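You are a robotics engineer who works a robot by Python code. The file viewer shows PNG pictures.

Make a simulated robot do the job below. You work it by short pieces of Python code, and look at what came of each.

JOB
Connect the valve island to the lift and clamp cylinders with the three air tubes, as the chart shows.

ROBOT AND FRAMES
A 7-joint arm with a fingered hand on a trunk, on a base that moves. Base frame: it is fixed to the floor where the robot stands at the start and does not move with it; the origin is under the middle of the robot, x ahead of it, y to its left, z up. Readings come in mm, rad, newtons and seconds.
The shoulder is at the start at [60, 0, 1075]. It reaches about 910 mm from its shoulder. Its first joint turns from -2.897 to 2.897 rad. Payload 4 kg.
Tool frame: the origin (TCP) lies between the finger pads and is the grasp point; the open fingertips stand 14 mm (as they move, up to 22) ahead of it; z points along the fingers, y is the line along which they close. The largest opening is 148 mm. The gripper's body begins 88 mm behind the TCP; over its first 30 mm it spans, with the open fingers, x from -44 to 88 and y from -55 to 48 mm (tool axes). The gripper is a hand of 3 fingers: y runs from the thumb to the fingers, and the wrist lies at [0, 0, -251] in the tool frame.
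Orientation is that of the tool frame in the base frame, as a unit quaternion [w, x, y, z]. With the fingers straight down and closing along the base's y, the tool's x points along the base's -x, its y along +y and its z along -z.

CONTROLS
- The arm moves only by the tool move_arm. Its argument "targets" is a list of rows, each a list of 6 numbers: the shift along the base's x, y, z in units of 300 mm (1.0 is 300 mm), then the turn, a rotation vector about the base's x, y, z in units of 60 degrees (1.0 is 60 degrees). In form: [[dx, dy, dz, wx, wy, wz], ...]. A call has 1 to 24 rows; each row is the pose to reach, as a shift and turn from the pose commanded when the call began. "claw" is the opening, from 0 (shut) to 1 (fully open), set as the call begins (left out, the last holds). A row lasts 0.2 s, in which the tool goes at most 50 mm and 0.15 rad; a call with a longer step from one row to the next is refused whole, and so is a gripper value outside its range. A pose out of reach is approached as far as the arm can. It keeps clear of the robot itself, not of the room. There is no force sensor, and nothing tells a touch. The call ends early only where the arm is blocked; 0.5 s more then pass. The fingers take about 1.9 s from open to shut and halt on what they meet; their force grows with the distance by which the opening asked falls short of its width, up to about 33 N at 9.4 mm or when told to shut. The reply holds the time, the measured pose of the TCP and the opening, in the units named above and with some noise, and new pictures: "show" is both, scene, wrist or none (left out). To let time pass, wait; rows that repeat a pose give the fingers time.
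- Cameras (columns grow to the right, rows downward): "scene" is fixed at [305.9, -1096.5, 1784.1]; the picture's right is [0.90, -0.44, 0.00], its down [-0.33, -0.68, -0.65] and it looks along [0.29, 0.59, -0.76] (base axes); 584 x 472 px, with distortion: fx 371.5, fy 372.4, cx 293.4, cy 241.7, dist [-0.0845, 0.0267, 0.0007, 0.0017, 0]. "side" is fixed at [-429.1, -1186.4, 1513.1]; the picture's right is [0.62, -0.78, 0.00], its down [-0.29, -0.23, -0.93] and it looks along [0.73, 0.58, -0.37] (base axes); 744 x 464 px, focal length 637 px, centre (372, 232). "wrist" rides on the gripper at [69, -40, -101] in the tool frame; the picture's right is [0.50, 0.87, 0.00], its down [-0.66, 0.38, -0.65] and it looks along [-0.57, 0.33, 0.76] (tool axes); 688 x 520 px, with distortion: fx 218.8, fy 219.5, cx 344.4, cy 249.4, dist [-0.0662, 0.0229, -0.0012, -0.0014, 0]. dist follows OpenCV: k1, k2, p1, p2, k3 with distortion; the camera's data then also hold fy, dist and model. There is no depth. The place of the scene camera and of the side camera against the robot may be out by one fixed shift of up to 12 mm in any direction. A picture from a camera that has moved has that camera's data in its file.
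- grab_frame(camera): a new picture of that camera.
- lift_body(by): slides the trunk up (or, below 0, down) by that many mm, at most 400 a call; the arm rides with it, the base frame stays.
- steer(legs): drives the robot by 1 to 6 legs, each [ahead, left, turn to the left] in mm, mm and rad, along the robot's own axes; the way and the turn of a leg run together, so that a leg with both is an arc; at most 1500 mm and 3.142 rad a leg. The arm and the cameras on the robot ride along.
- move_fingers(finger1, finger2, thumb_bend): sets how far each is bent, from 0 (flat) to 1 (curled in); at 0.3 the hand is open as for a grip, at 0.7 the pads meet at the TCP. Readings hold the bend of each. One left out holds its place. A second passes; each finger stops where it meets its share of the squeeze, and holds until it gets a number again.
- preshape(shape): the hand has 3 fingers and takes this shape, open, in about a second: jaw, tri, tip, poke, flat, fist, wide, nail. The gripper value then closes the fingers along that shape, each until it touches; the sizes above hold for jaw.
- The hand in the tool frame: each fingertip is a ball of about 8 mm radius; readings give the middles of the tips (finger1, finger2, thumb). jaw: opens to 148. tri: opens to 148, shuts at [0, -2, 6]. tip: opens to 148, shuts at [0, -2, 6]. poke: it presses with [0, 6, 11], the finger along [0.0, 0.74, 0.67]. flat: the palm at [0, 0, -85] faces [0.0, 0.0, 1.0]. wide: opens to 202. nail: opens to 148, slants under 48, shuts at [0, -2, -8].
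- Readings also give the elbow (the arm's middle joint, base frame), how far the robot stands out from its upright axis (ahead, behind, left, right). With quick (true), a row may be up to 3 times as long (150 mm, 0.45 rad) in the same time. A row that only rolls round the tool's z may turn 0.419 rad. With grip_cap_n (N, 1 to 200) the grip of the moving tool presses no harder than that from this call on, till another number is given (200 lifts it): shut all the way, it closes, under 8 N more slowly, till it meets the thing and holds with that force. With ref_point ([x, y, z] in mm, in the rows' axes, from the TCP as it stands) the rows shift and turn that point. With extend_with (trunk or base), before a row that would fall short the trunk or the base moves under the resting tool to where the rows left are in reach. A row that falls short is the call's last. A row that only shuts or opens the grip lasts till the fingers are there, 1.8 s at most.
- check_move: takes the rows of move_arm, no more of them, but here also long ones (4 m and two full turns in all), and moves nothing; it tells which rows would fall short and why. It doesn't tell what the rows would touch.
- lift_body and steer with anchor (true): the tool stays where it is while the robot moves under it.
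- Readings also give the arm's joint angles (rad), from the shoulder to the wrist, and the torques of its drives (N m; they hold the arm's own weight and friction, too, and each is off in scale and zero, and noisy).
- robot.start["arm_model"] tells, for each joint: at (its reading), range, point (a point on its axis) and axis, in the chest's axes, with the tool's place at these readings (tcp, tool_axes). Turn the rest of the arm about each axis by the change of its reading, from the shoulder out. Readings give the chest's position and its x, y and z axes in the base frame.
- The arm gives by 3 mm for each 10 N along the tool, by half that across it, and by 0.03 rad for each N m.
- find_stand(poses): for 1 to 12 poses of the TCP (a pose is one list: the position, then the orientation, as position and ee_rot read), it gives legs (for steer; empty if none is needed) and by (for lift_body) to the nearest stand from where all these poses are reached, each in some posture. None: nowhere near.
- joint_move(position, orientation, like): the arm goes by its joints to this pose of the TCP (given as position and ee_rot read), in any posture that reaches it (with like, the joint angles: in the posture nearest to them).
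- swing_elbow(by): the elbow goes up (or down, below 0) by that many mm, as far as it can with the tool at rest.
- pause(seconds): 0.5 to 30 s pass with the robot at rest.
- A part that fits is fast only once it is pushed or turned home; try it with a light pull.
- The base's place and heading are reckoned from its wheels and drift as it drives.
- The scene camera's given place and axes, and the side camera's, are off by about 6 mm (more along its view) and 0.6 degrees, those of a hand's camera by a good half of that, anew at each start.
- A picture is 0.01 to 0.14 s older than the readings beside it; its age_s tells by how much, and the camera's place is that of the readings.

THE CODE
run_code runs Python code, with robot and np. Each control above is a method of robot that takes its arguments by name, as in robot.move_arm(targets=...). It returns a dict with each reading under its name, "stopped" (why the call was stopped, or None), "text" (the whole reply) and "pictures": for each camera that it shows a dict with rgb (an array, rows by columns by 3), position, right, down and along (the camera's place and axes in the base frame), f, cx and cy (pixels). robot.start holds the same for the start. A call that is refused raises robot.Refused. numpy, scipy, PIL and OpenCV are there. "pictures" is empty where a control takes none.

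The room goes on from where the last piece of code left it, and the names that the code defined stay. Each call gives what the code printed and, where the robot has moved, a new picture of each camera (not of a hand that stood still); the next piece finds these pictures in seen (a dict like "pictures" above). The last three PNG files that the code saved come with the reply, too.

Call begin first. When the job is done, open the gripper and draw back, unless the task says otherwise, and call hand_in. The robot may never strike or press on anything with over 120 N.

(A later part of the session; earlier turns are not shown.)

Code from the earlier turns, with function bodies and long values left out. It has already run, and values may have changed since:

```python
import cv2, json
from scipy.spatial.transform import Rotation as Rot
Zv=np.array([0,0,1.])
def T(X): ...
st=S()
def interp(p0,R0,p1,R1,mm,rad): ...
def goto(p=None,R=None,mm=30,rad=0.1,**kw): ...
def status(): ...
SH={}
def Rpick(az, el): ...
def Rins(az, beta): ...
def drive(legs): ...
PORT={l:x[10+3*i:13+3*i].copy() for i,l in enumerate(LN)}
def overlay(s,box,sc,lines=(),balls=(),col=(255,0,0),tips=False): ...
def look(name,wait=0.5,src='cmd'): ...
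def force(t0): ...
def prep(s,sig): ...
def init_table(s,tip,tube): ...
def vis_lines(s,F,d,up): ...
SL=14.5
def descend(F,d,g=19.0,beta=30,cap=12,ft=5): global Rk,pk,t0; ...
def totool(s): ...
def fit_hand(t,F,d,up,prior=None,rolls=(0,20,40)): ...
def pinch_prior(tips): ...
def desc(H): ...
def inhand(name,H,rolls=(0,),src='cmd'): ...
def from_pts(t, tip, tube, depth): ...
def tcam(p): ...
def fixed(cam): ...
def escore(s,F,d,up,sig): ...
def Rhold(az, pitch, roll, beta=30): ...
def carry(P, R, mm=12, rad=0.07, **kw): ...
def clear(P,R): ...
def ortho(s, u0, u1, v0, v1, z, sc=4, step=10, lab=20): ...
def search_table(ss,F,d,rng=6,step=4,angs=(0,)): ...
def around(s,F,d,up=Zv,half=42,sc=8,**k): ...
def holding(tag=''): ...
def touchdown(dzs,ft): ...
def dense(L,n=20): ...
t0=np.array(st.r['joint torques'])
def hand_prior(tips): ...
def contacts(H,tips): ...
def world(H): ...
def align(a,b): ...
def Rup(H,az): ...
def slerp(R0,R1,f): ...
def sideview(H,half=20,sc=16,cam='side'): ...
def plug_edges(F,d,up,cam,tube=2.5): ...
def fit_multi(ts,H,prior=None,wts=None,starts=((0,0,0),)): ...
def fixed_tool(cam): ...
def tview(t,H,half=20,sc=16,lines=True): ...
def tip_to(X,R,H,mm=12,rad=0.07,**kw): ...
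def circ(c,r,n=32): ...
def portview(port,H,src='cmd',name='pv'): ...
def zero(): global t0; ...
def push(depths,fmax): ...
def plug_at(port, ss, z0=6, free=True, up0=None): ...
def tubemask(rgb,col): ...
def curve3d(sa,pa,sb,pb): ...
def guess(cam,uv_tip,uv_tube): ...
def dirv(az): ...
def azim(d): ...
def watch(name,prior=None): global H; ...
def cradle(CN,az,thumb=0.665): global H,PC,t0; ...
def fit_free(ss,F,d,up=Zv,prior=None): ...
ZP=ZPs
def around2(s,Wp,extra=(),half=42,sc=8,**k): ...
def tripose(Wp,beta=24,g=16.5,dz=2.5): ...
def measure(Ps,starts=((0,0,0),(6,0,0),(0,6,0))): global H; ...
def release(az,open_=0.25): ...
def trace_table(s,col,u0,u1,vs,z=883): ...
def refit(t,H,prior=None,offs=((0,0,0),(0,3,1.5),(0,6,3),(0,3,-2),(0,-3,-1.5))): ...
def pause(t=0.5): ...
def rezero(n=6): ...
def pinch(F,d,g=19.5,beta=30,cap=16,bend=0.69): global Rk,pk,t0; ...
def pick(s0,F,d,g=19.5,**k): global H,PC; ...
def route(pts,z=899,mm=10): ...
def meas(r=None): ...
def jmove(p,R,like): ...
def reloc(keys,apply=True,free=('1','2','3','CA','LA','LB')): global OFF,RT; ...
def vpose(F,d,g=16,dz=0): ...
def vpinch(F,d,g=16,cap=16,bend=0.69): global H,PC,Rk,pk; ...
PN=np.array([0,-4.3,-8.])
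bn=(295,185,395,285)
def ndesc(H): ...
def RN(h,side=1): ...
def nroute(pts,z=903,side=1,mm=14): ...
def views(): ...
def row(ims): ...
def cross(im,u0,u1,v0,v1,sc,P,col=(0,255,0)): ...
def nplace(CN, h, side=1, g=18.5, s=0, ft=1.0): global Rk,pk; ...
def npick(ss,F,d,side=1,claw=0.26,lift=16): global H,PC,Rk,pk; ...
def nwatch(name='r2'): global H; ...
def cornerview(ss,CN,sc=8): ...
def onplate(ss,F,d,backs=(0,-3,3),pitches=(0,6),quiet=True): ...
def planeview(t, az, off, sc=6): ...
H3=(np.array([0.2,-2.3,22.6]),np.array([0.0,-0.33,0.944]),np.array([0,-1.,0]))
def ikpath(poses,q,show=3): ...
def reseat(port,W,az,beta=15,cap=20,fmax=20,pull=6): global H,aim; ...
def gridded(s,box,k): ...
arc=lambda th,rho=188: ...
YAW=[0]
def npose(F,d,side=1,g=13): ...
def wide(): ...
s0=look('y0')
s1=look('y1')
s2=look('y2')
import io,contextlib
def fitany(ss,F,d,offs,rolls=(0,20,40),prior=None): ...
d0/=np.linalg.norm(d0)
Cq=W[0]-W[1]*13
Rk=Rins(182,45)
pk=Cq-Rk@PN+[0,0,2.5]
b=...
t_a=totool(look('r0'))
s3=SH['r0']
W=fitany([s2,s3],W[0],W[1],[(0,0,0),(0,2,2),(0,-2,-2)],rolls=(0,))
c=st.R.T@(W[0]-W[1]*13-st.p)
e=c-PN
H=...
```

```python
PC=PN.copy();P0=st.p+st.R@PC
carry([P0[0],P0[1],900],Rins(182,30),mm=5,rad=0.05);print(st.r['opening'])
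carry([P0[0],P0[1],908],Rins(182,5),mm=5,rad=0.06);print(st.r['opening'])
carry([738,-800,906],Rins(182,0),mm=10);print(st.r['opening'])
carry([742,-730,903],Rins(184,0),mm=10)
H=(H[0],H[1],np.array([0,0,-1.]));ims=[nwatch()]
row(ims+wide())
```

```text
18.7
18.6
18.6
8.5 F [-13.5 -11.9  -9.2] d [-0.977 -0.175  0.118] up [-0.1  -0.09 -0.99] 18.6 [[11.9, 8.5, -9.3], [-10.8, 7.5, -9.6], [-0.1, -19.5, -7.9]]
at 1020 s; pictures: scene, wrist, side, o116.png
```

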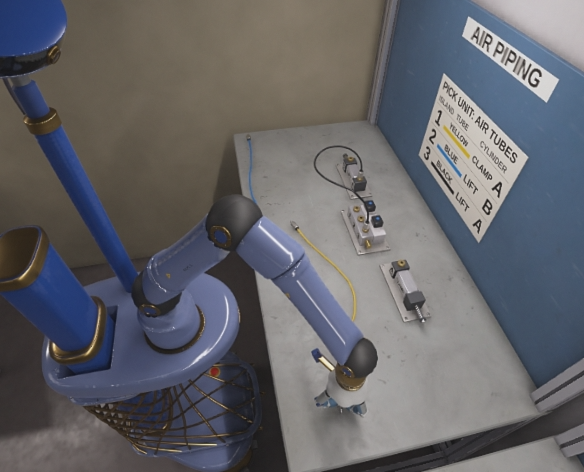

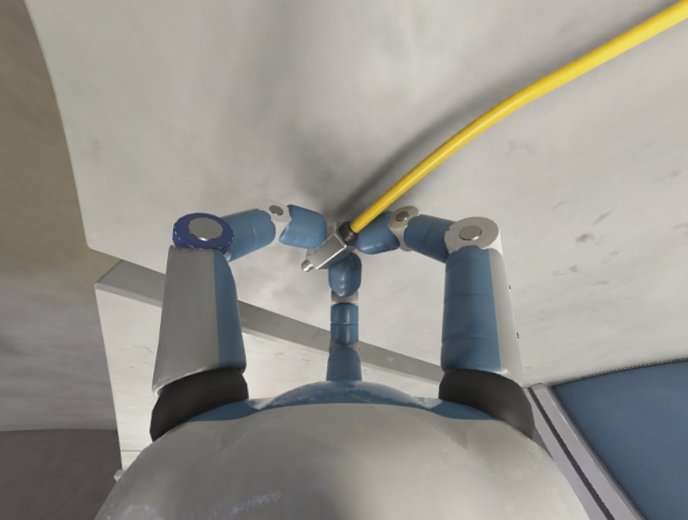

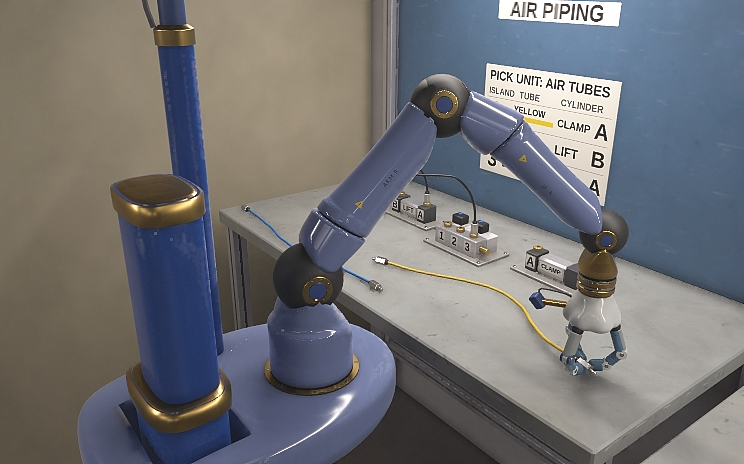

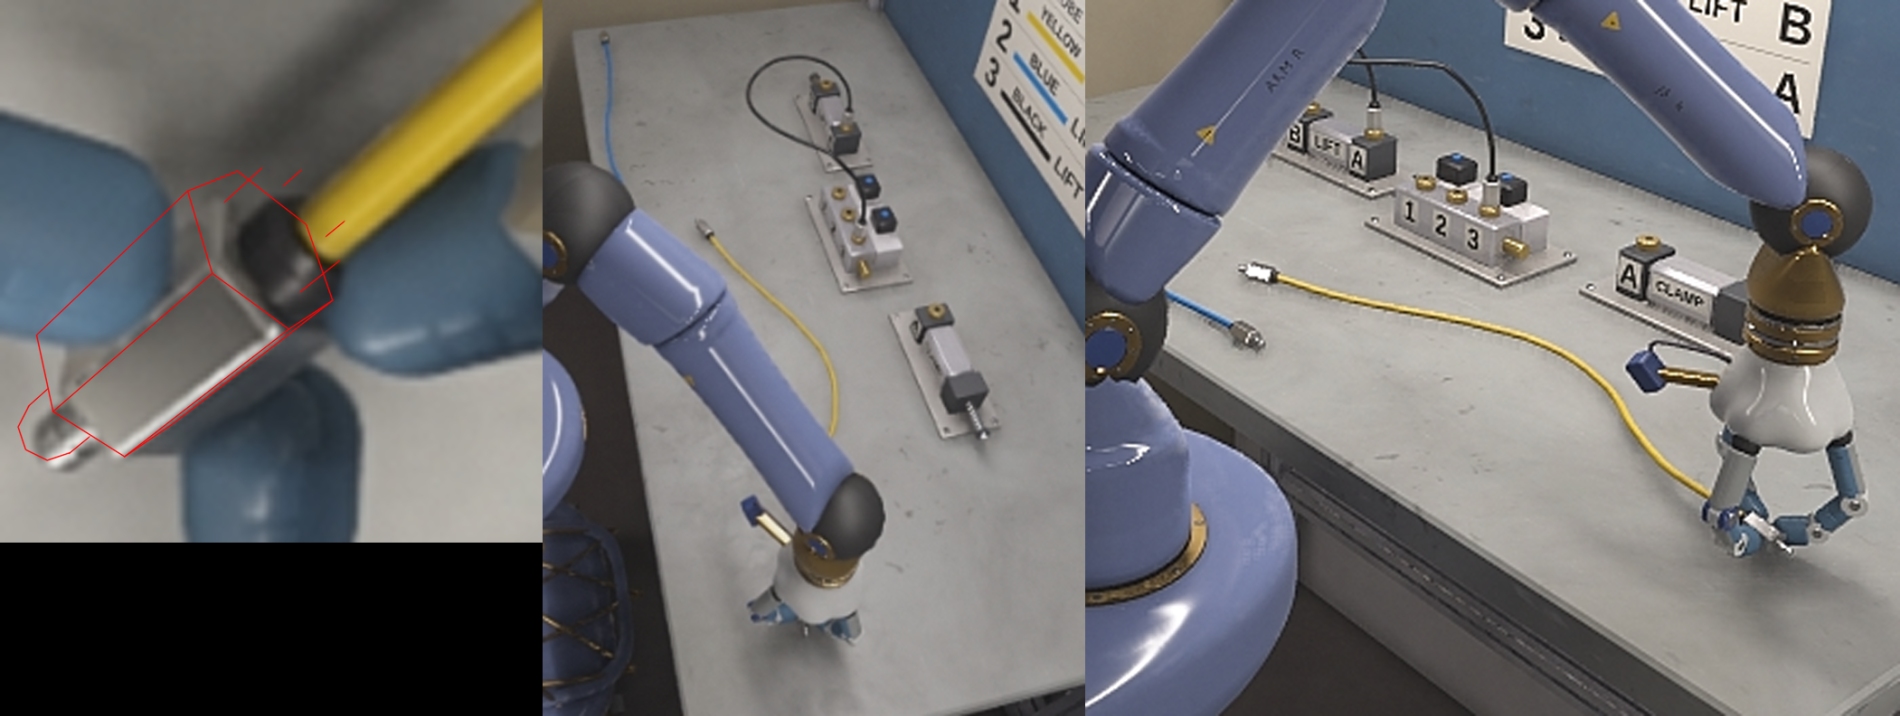

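```python
from scipy.optimize import minimize as _min
NS=32;LT=655.;DS=LT/NS
def shape(x0,th): return np.vstack([x0,x0+np.cumsum(DS*np.c_[np.cos(th),np.sin(th)],0)])
def sim(X,path,K=3.5e6,lam=130,step=12,air=3,anchor=False):
    # X: nodes from the held plug to the free plug; path: (u,v,heading of the held plug)
    th=np.unwrap(np.arctan2(*np.diff(X,axis=0).T[::-1]));x0=X[0].copy();X=shape(x0,th)
    w=np.full(NS+1,DS);w[:air]=0;w[air:air+2]*=1.7;w[-2:]+=lam/2
    out_=[X]
    for u,v,h in path:
        t1=np.radians(h+180);t1+=2*np.pi*np.round((th[0]-t1)/2/np.pi);p1=np.array([u,v],float)
        n=int(max(np.linalg.norm(p1-x0)/step,abs(t1-th[0])/0.08))+1;pa,ta=x0.copy(),th[0]
        for i in range(1,n+1):
            x0=pa+(p1-pa)*i/n;t0_=ta+(t1-ta)*i/n
            def f(y):
                t=np.r_[t0_,y];Y=shape(x0,t);D=Y-X;r=np.sqrt((D**2).sum(1)+0.3**2);k=np.diff(t)
                G=(w/r)[:,None]*D;Gs=np.cumsum(G[::-1],0)[::-1][1:]
                g=DS*(-np.sin(t)*Gs[:,0]+np.cos(t)*Gs[:,1]);g[1:]+=K/DS*k;g[:-1]-=K/DS*k
                return (K/DS/2*(k@k)+w@r)/1e4,g[1:]/1e4
            o=_min(f,th[1:],jac=True,method='BFGS',options=dict(gtol=1e-3,maxiter=300));th=np.r_[t0_,o.x];X=shape(x0,th)
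        out_.append(X)
    return out_
def resample(P):
    P=np.array(P,float);from scipy.interpolate import splprep,splev
    tck,_=splprep(P.T,s=len(P)*2,k=min(3,len(P)-1));Q=np.array(splev(np.linspace(0,1,400),tck)).T;s=np.r_[0,np.cumsum(np.linalg.norm(np.diff(Q,axis=0),axis=1))]
    print('length',s[-1].round());t=np.linspace(0,s[-1],NS+1);return np.c_[np.interp(t,s,Q[:,0]),np.interp(t,s,Q[:,1])]
def plan(Xs,extra=(),k=0.62):
    im=np.full((int(700*k),int(1420*k),3),255,np.uint8);tr=lambda P:np.c_[(500-P[:,1])*k,(1250-P[:,0])*k].astype(np.int32)
    for u0,u1,v0,v1 in [(596,1230,-852,456),(917,1028,-306,-106),(969,1051,-56,143),(971,1053,-556,-356)]: cv2.polylines(im,[tr(np.array([[u0,v0],[u0,v1],[u1,v1],[u1,v0]]))],True,(0,0,0),1)
    for i,X in enumerate(Xs):
        c=(int(255*i/max(len(Xs)-1,1)),0,int(255-255*i/max(len(Xs)-1,1)));cv2.polylines(im,[tr(X)],False,c,1,cv2.LINE_AA);cv2.circle(im,tuple(tr(X[-1:])[0].tolist()),3,c,-1)
    for X in extra: cv2.polylines(im,[tr(X)],False,(0,170,0),2,cv2.LINE_AA)
    return im
def top(cam='side',k=0.62):
    return ortho(fixed(cam),550,1250,-920,500,883,k,step=50,lab=100)
X0=resample([(696,-103),(696,-170),(703,-250),(722,-350),(722,-450),(700,-600),(697,-700),(697,-758)])
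A=sim(X0,[(740,-125,74),(790,-190,54),(815,-270,44),(830,-350,44)])
X1=resample([(736,-879),(733,-790),(741,-690),(765,-550),(768,-450),(770,-330),(778,-224)])
B=sim(X1,[(738,-800,-100),(742,-730,-102)])
row([plan(A),plan(B)]);row([top('side'),top('scene')])
```

```text
length 659.0
length 658.0
at 1020 s; pictures: o117.png, o118.png
```

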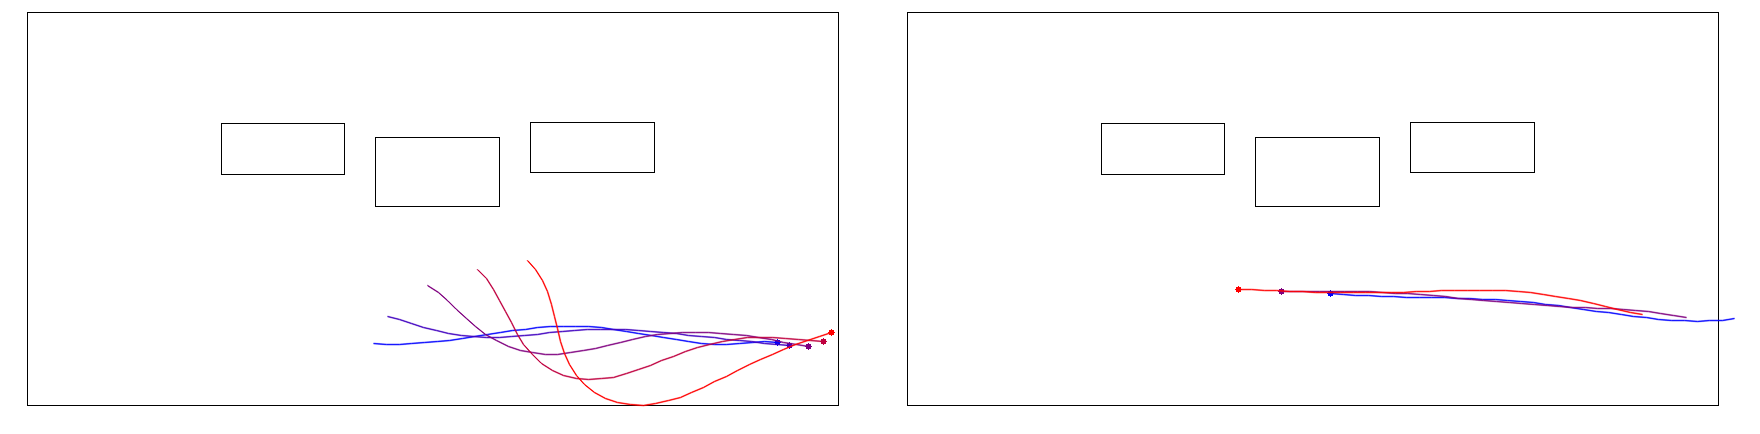

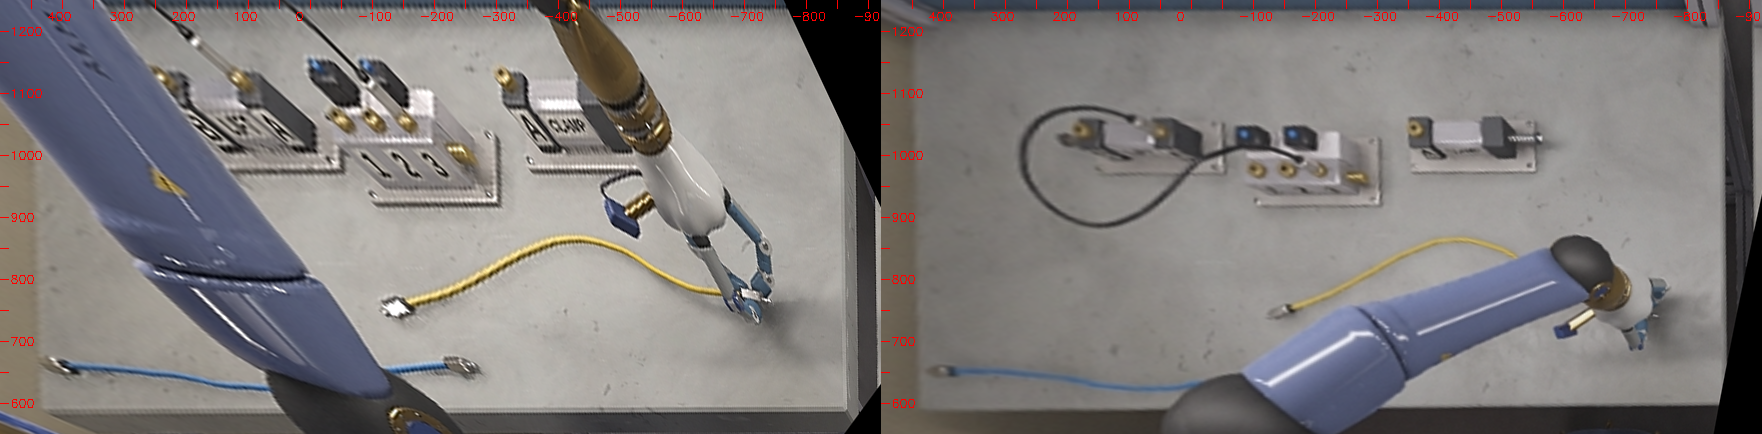

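```python
Xn=resample([(742,-730),(760,-660),(778,-610),(825,-520),(864,-430),(850,-350),(805,-260),(765,-180),(745,-130)])
ims=[]
for K,lam in ((3.5e6,130),(1.5e6,250)):
    A=sim(Xn,[(820,-745,-70),(900,-720,-35),(930,-680,-5)],K,lam)
    Xr=A[-1][::-1]
    B=sim(Xr,[(760,-200,80),(770,-290,45),(790,-345,20),(850,-328,18),(921,-303,18)],K,lam)
    print(K,A[-1][-1].round(),B[-1][-1].round(),[b[:,0].min().round() for b in B])
    ims.append(np.vstack([plan(A),plan(B)]))
row(ims)
```

```text
length 651.0
3500000.0 [ 740. -121.] [ 930. -867.] [np.float64(740.0), np.float64(755.0), np.float64(717.0), np.float64(701.0), np.float64(737.0), np.float64(788.0)]
1500000.0 [ 743. -125.] [ 931. -694.] [np.float64(743.0), np.float64(756.0), np.float64(748.0), np.float64(746.0), np.float64(775.0), np.float64(812.0)]
at 1020 s; pictures: o119.png
```

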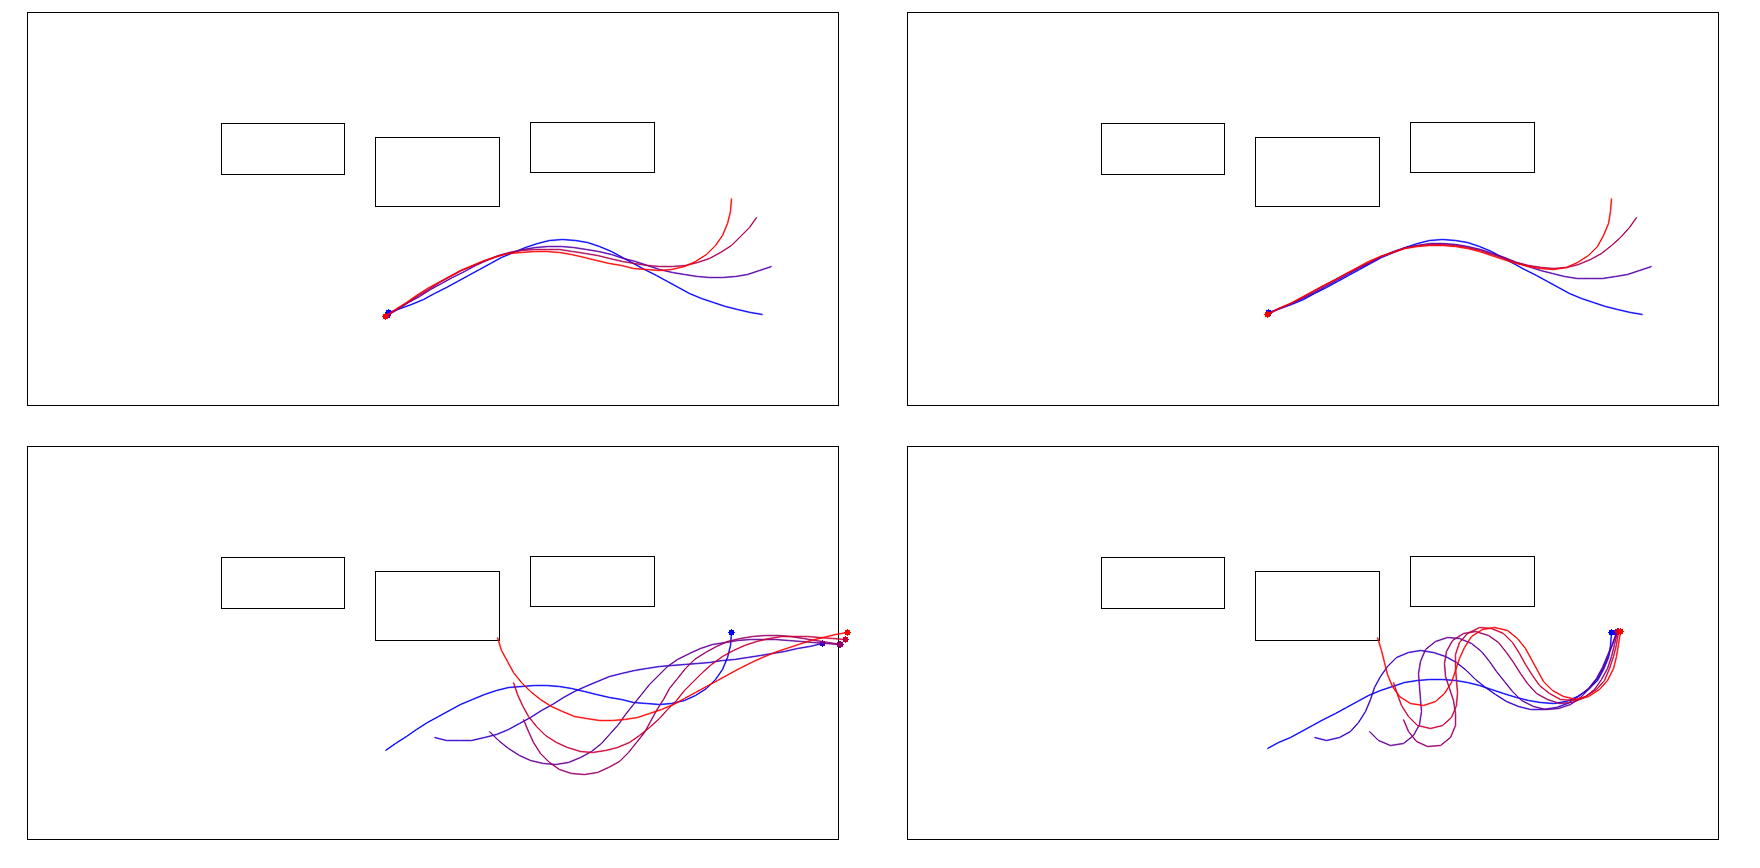

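```python
BL=np.array([(655,-258),(655,-170),(640,-50),(622,60),(635,200),(655,420)],float)
ims=[]
for K,lam in ((3.5e6,130),(2.5e6,190),(1.5e6,250)):
    A=sim(Xn,[(840,-720,-75),(900,-660,-50),(920,-560,-30),(900,-450,-20),(860,-340,-15),(915,-343,-13),(975,-357,-13)],K,lam)
    print(K,[a[-1].round().tolist() for a in A],[b[:,0].min().round() for b in A])
    ims.append(plan(A,[BL]))
row([np.vstack(ims[:2]),ims[2]])
```

```text
3500000.0 [[745.0, -126.0], [734.0, -113.0], [722.0, -94.0], [711.0, -58.0], [736.0, 71.0], [766.0, 99.0], [768.0, 98.0], [768.0, 98.0]] [np.float64(742.0), np.float64(734.0), np.float64(722.0), np.float64(711.0), np.float64(716.0), np.float64(623.0), np.float64(641.0), np.float64(673.0)]
2500000.0 [[745.0, -126.0], [737.0, -120.0], [731.0, -116.0], [727.0, -115.0], [726.0, -113.0], [803.0, -71.0], [803.0, -71.0], [803.0, -71.0]] [np.float64(742.0), np.float64(737.0), np.float64(731.0), np.float64(727.0), np.float64(724.0), np.float64(586.0), np.float64(598.0), np.float64(628.0)]
1500000.0 [[745.0, -126.0], [743.0, -125.0], [742.0, -123.0], [737.0, -123.0], [736.0, -124.0], [736.0, -123.0], [736.0, -122.0], [737.0, -119.0]] [np.float64(742.0), np.float64(743.0), np.float64(742.0), np.float64(737.0), np.float64(713.0), np.float64(673.0), np.float64(676.0), np.float64(700.0)]
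at 1020 s; pictures: o120.png
```

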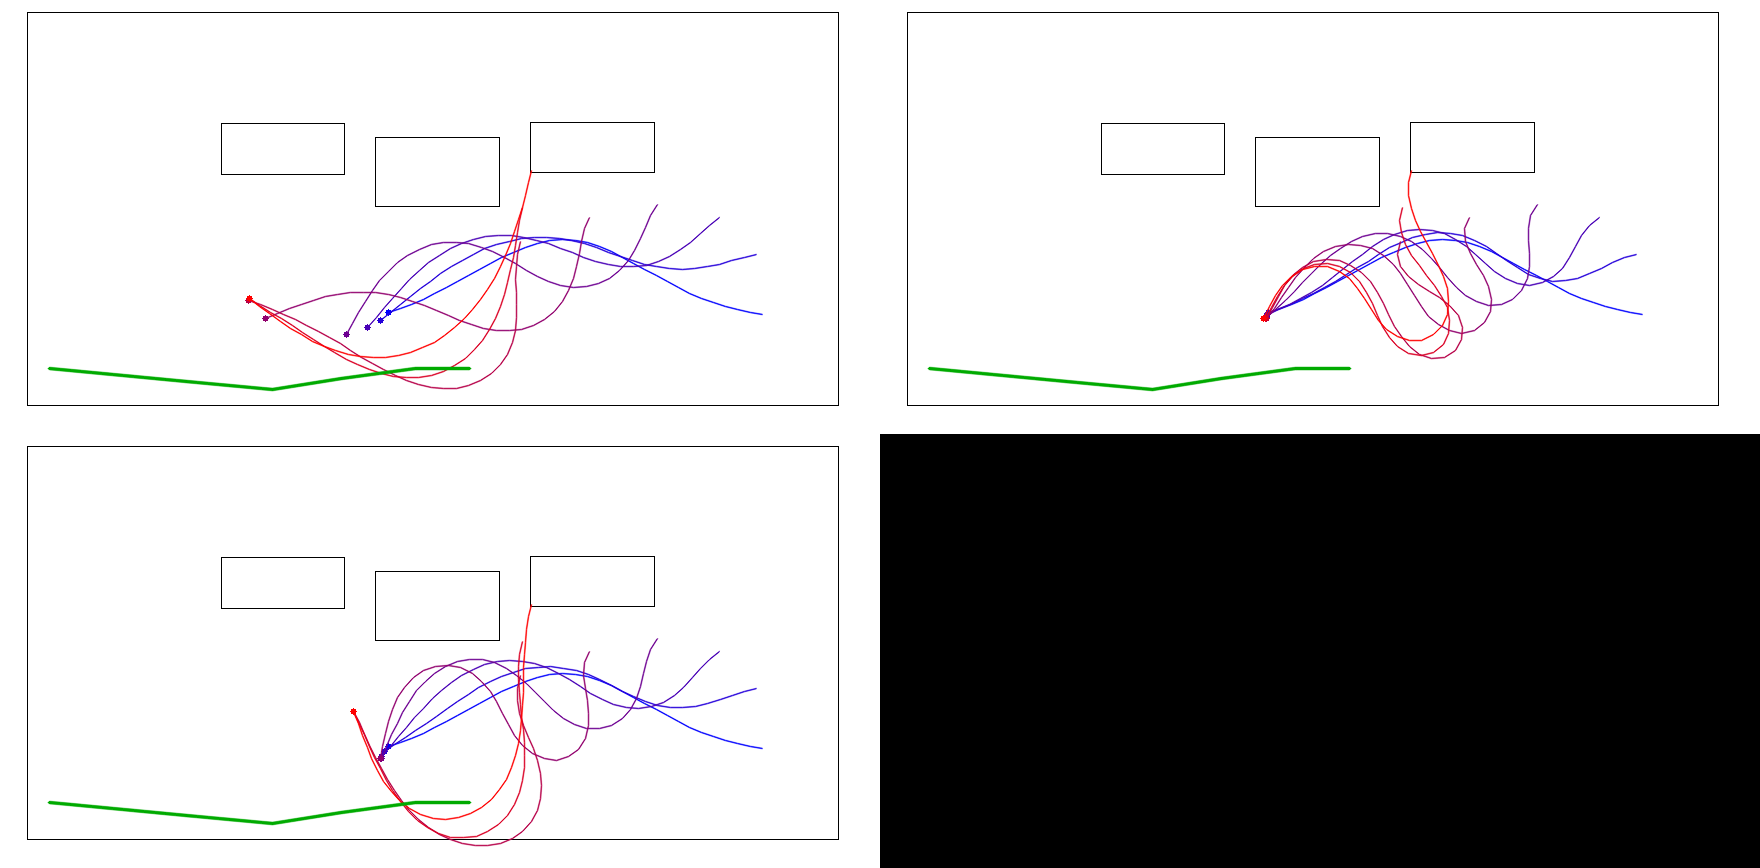

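```python
ims=[]
for vl in (25,170):
  col=[]
  for K,lam in ((3.5e6,130),(2.5e6,190),(1.5e6,250)):
    Xs=resample([(775,vl-655),(790,vl-450),(785,vl-200),(765,vl)])
    v0=vl-655
    A=sim(Xs,[(850,v0+15,-65),(900,v0+60,-40),(915,(v0+60-345)/2,-25),(915,-345,-15),(975,-357,-13)],K,lam)
    print(vl,K,A[-1][-1].round(),[b[:,0].min().round() for b in A])
    col.append(plan(A,[BL],k=0.5))
  ims.append(np.vstack(col))
row(ims)
```

```text
length 657.0
25 3500000.0 [785.  58.] [np.float64(765.0), np.float64(765.0), np.float64(764.0), np.float64(706.0), np.float64(655.0), np.float64(671.0)]
length 657.0
25 2500000.0 [775.  39.] [np.float64(765.0), np.float64(765.0), np.float64(764.0), np.float64(711.0), np.float64(667.0), np.float64(672.0)]
length 657.0
25 1500000.0 [764.  32.] [np.float64(765.0), np.float64(765.0), np.float64(765.0), np.float64(723.0), np.float64(695.0), np.float64(702.0)]
length 657.0
170 3500000.0 [767. 188.] [np.float64(765.0), np.float64(765.0), np.float64(764.0), np.float64(755.0), np.float64(731.0), np.float64(755.0)]
length 657.0
170 2500000.0 [764. 180.] [np.float64(765.0), np.float64(765.0), np.float64(764.0), np.float64(757.0), np.float64(734.0), np.float64(758.0)]
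length 657.0
170 1500000.0 [764. 176.] [np.float64(765.0), np.float64(765.0), np.float64(765.0), np.float64(762.0), np.float64(743.0), np.float64(764.0)]
at 1020 s; pictures: o121.png
```

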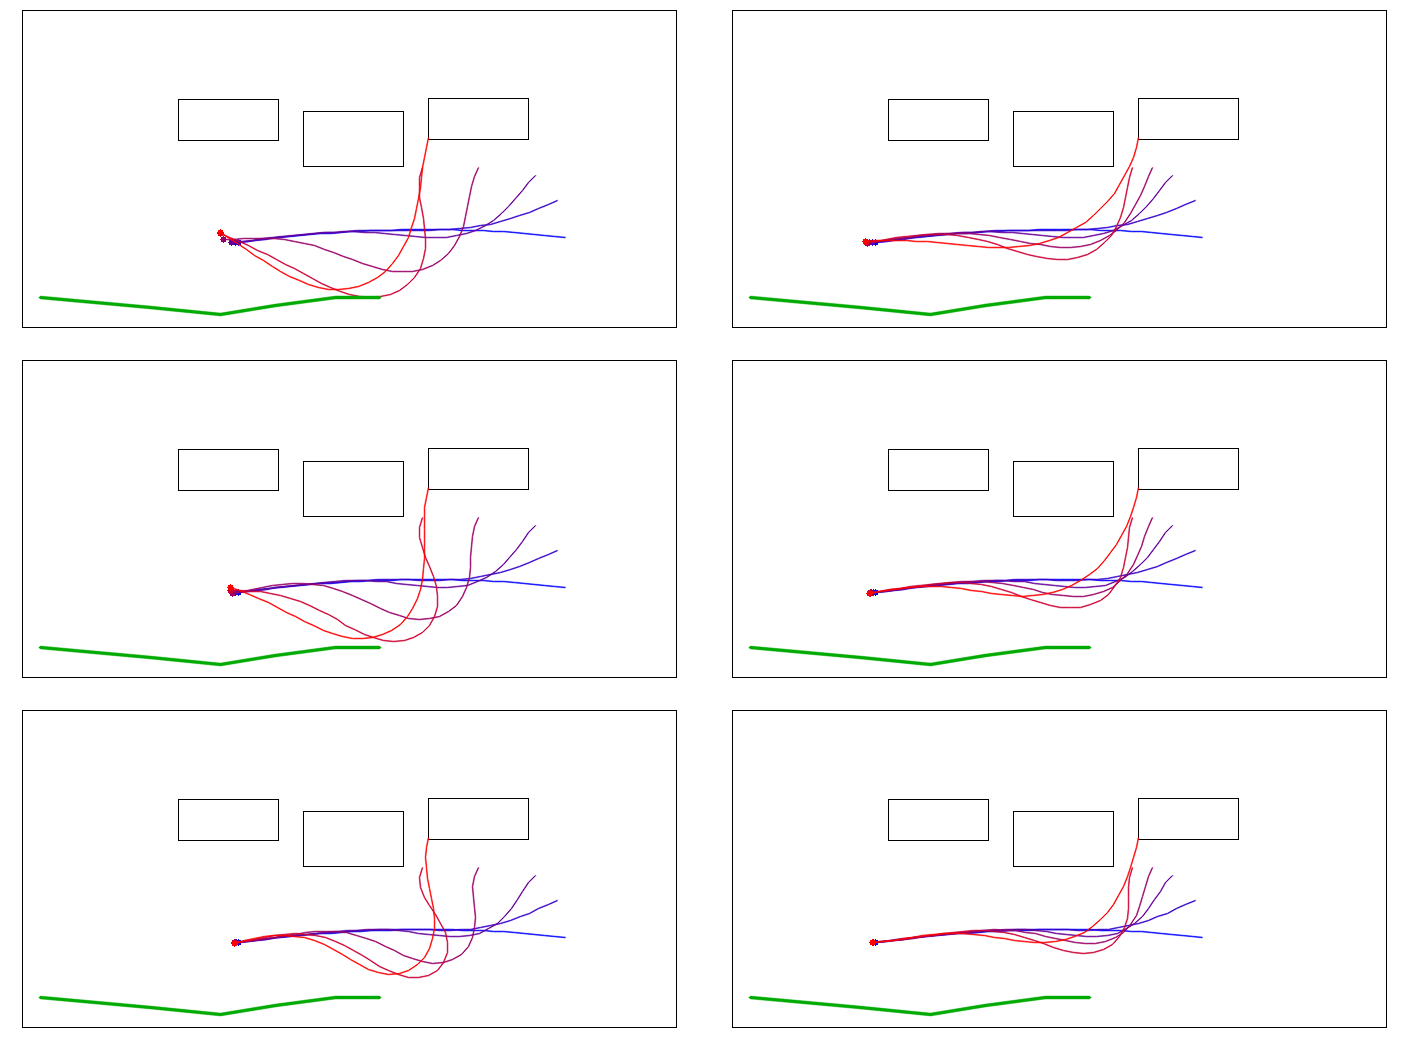

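```python
def nrelease(z=887.7,claw=0.27,up=45):
    global pk,Rk
    Rk=st.R;pk=st.p.copy();pk[2]=z+0.3-8
    goto(pk+[0,0,5],Rk,mm=5);zero();touchdown([3,1.5,.5,-.5,-1.5,-2.5,-3.5],0.9)
    goto(st.p+[0,0,.5],claw=claw);pause(1.0);goto(st.p+[0,0,18],mm=5);goto(st.p+[0,0,up-18],mm=15)
nrelease()
q=np.array(st.r['joint angles'])
for dv in (0,80):
  for h in (-13,):
    pkk,Rkk=tripose((np.array([988.5,-360-dv,895.9]),dirv(h),Zv),beta=28,g=17.3)
    Ri=Rup(H3,235);pi=PORT['CA']+[0,-dv,20]-Ri@(H3[0]+H3[1]*SL)
    way=interp(pi,Ri,np.array([900,-400-dv,990.]),Rins(250,10),40,.2)+interp(np.array([900,-400-dv,990.]),Rins(250,10),np.array([900,-380-dv,960.]),Rpick(-30,65),40,.2)+interp(np.array([900,-380-dv,960.]),Rpick(-30,65),pkk-dirv(h)*40+[0,0,8],Rkk,30,.12)+[(pkk,Rkk)]
    print('base shift',dv,'heading',h);ikpath(way,np.array([0,0.7,0,1.2,0,1.0,-1.0]),3)
row([top('side'),top('scene')])
```

```text
3 [ 0.1 -0.1 -0.3]; 1.5 [0.  0.1 0.2]; 0.5 [ 0.1 -0.1 -0.4]; -0.5 [0.  0.1 0.1]; -1.5 [-0.   0.1  0.2]; -2.5 [0.1 0.3 1.5]; 
base shift 0 heading -13
0 [ 973. -403.  997.] [-0.    0.76  0.02  1.11  0.25  1.13 -1.13] 0.0
3 [ 900. -398.  986.] [-0.08  0.59  0.02  1.42  0.09  1.07 -1.35] 0.0
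6 [ 900. -390.  975.] [-0.19  0.56  0.01  1.5  -0.15  0.95 -1.64] 0.0
9 [ 900. -382.  964.] [-0.29  0.51  0.    1.67 -0.41  0.75 -1.88] 0.0
12 [ 909. -369.  943.] [-0.4   0.5  -0.03  1.9  -1.08  0.48 -1.42] 0.0
15 [ 923. -352.  918.] [-0.48  0.62 -0.05  2.06 -2.1   0.65 -0.45] 0.0
17 [ 966. -355.  901.] [-0.44  0.75 -0.05  1.96 -2.31  0.74 -0.32] 0.0
base shift 80 heading -13
0 [ 973. -483.  997.] [ 0.13  0.78  0.02  1.08  0.27  1.18 -1.26] 0.0
3 [ 900. -478.  986.] [ 0.07  0.58  0.01  1.42  0.11  1.08 -1.51] 0.0
6 [ 900. -470.  975.] [-0.04  0.54  0.01  1.55 -0.12  0.92 -1.81] 0.0
9 [ 900. -462.  964.] [-0.12  0.47 -0.    1.74 -0.38  0.67 -2.06] 0.0
12 [ 909. -449.  943.] [-0.23  0.45 -0.05  1.99 -1.17  0.35 -1.46] 0.0
15 [ 923. -432.  918.] [-0.28  0.57 -0.04  2.16 -2.41  0.63 -0.29] 0.0
17 [ 966. -435.  901.] [-0.24  0.72 -0.04  2.05 -2.58  0.75 -0.2 ] 0.0
at 1032 s; pictures: scene, wrist, side, o122.png
```

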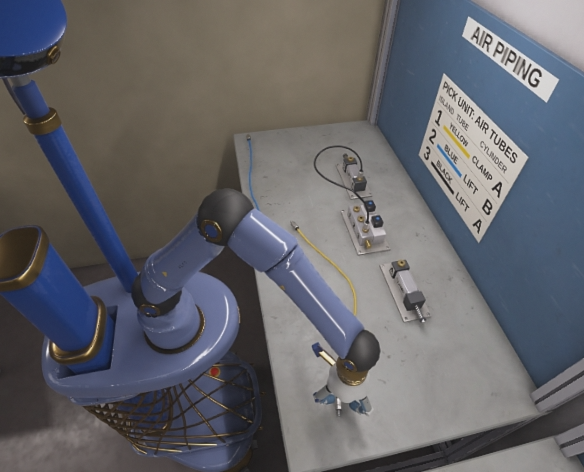

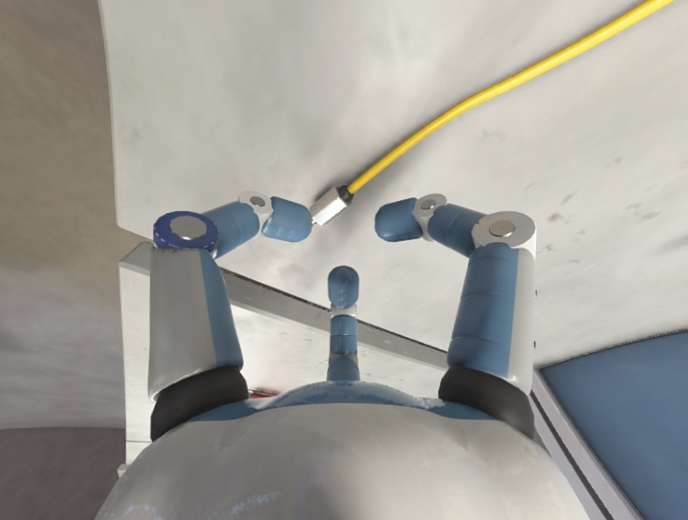

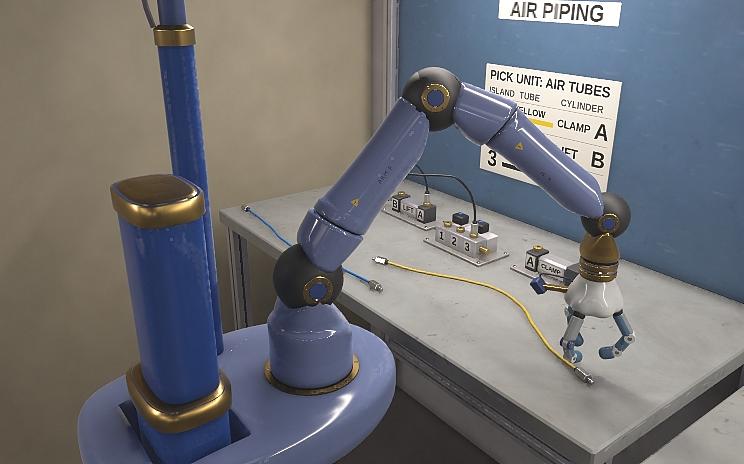

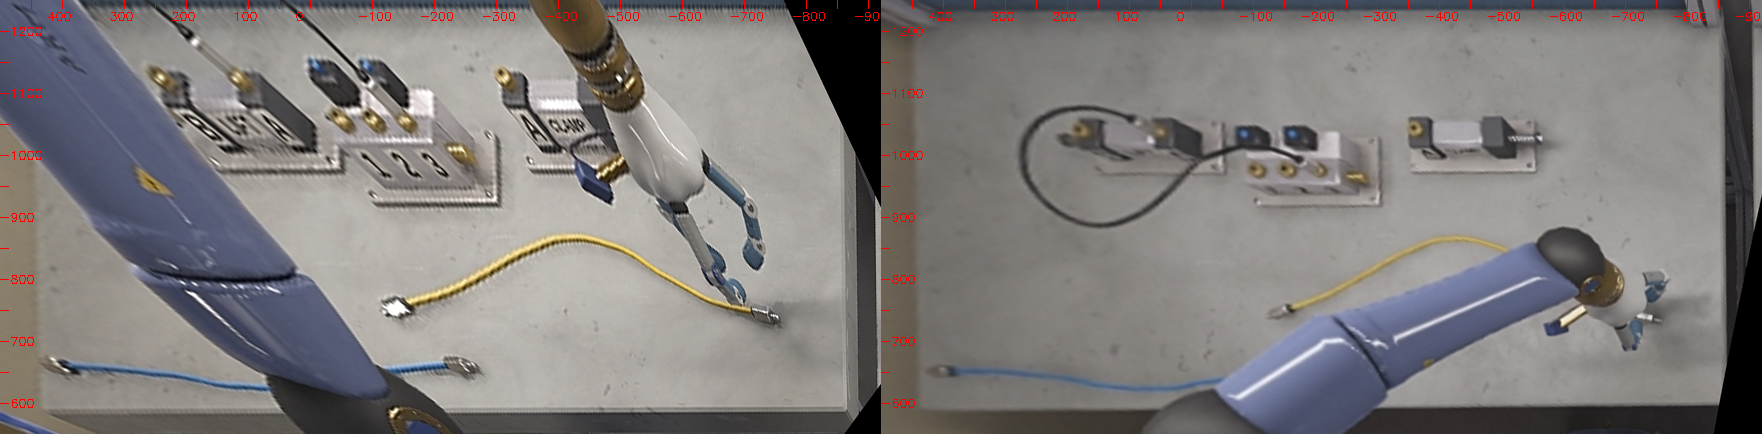

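```python
goto([730,-600,980],Rins(190,0),mm=30)
drive([[0,75,0]]);print(T(st.r['chest position']).round(1))
jmove([745,-190,950],Rins(200,0),[-0.5,0.4,0,1.9,0,0.8,0.2]);status()
goto([748,-150,940],mm=25);pause();pause();pause();rezero(3);s0=look('y0')
F,d=search_table([s0],np.array([745,-130,ZP]),dirv(110),rng=12,angs=(-10,0,10))
row([ortho(s0,690,810,-200,-80,887.7,5),around(s0,F,d,half=40,sc=7)])
```

```text
None [189.7, -455.4, -0.261]
[ 300.3 -390.6 1077.8]
t 1036.3 p [ 745.2 -190.5  949.9] err [0.2 0.4 0.1] rot err deg [-0.26 -0.25 -0.04] 
 q [-0.503, 0.38, -0.019, 1.876, 0.003, 0.885, 0.127] elbow [ 498. -318. 1375.] 
 open 39.9 [0.63, 0.64, 0.52] [[23.8, 14.6, -8.8], [-23.4, 13.9, -8.2], [-0.5, -27.8, -8.7]]
rezero [-0.37  0.06 -0.57  0.05 -0.18  0.01]
score 10.1 [ 742.4 -139.7  887.7] az 110.4
at 1039 s; pictures: scene, wrist, side, o123.png
```

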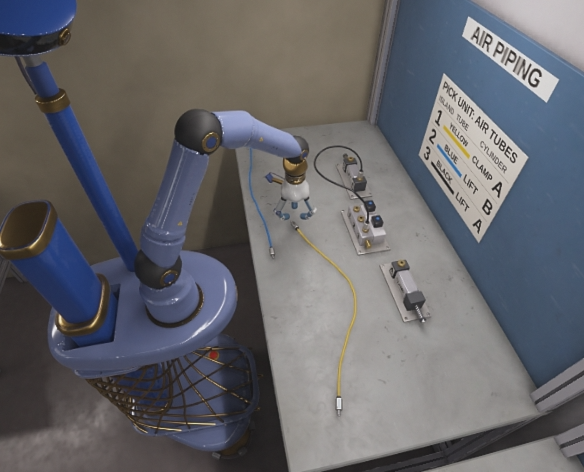

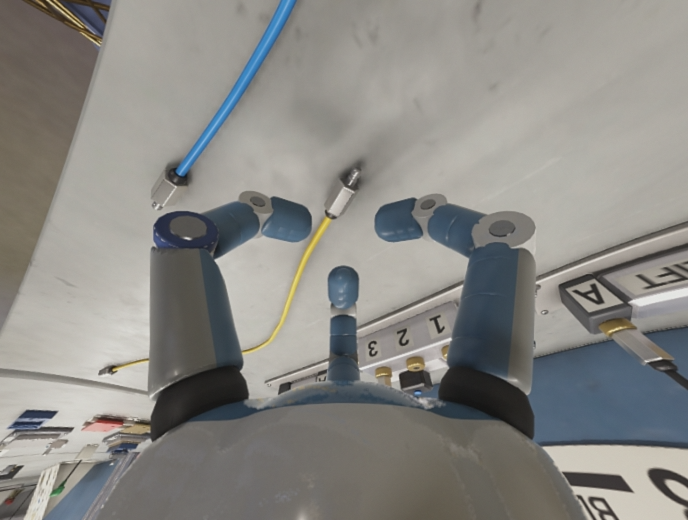

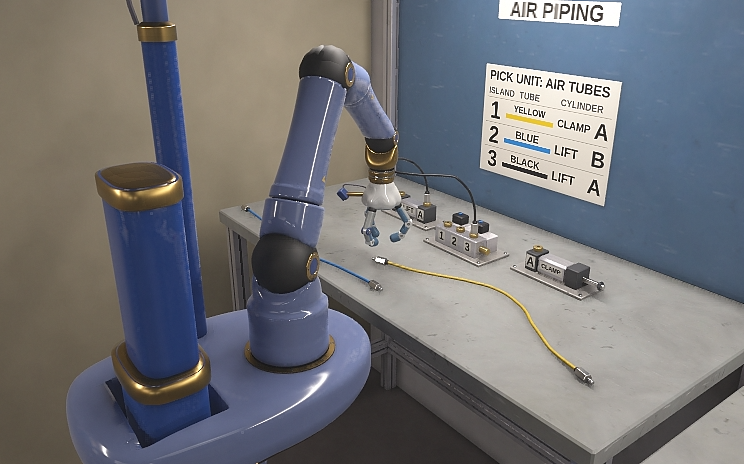

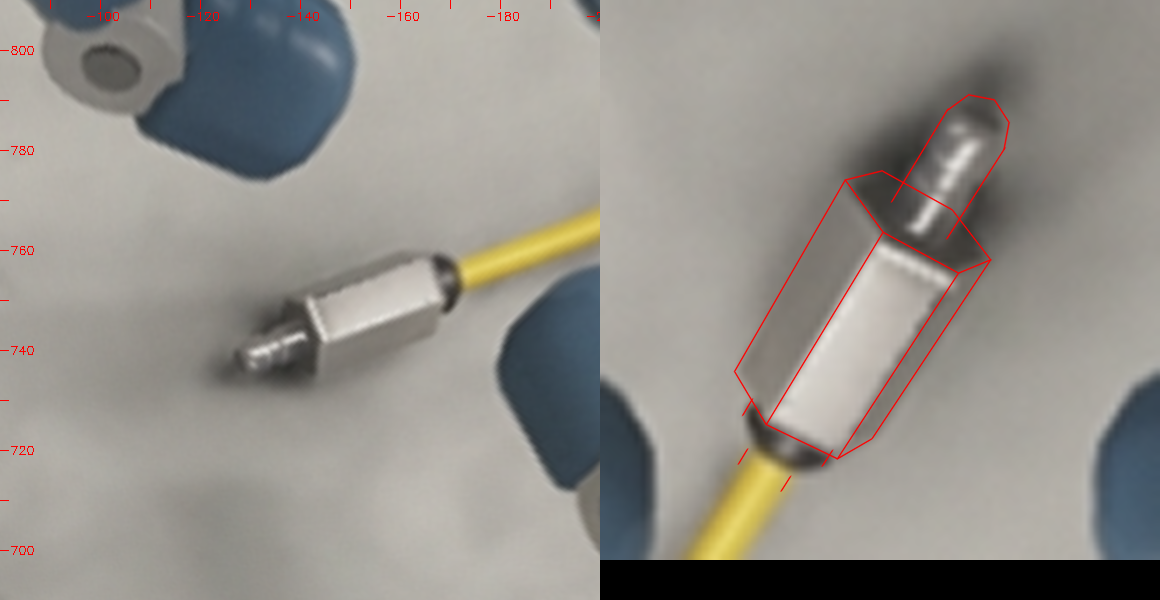

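```python
YAW[0]=0
ims=npick([s0],F,d,side=-1,claw=0.26,lift=12)
ok=nroute([(750,-90,95),(762,-10,85),(770,80,82)],z=898,side=-1,mm=12)
ims.append(nwatch());row(ims)
if ok: nrelease()
row([top('side'),top('scene')])
```

```text
score 9.7 [ 742.5 -139.9  887.7] az 110.6
1 [ 0.1  0.  -0. ]; 0 [ 0.1  0.1 -0.3]; -0.5 [0.1 0.  0.1]; -1 [0.1 0.1 0. ]; -1.5 [-0.  -0.1  0.5]; -2 [-0.1 -0.3  2.5]; 
[0.3 0.2 0. ] [[15.3, 9.4, -8.3], [-16.1, 8.8, -9.3], [-0.3, -20.7, -9.1]] 23.0
8.8 F [14.  -7.2 -8.1] d [ 0.985 -0.169 -0.032] up [-0.05 -0.1  -0.99] 22.2 [[15.0, 9.2, -7.9], [-16.4, 9.0, -8.8], [0.8, -20.2, -7.5]]
(750, -90, 95) 22.2; (762, -10, 85) 22.2; (770, 80, 82) 21.8; 
10.2 F [14.  -6.9 -7.9] d [ 0.989 -0.151 -0.   ] up [-0.01 -0.07 -1.  ] 21.8 [[15.0, 9.2, -7.9], [-16.3, 8.3, -8.1], [-0.2, -20.0, -7.7]]
3 [ 0.1  0.  -0.2]; 1.5 [0.1 0.1 0.2]; 0.5 [0.1 0.1 0. ]; -0.5 [ 0.1  0.  -0.1]; -1.5 [-0.   0.2  0.3]; -2.5 [0.  0.  1.1];
at 1072 s; pictures: scene, wrist, side, o124.png, o125.png
```

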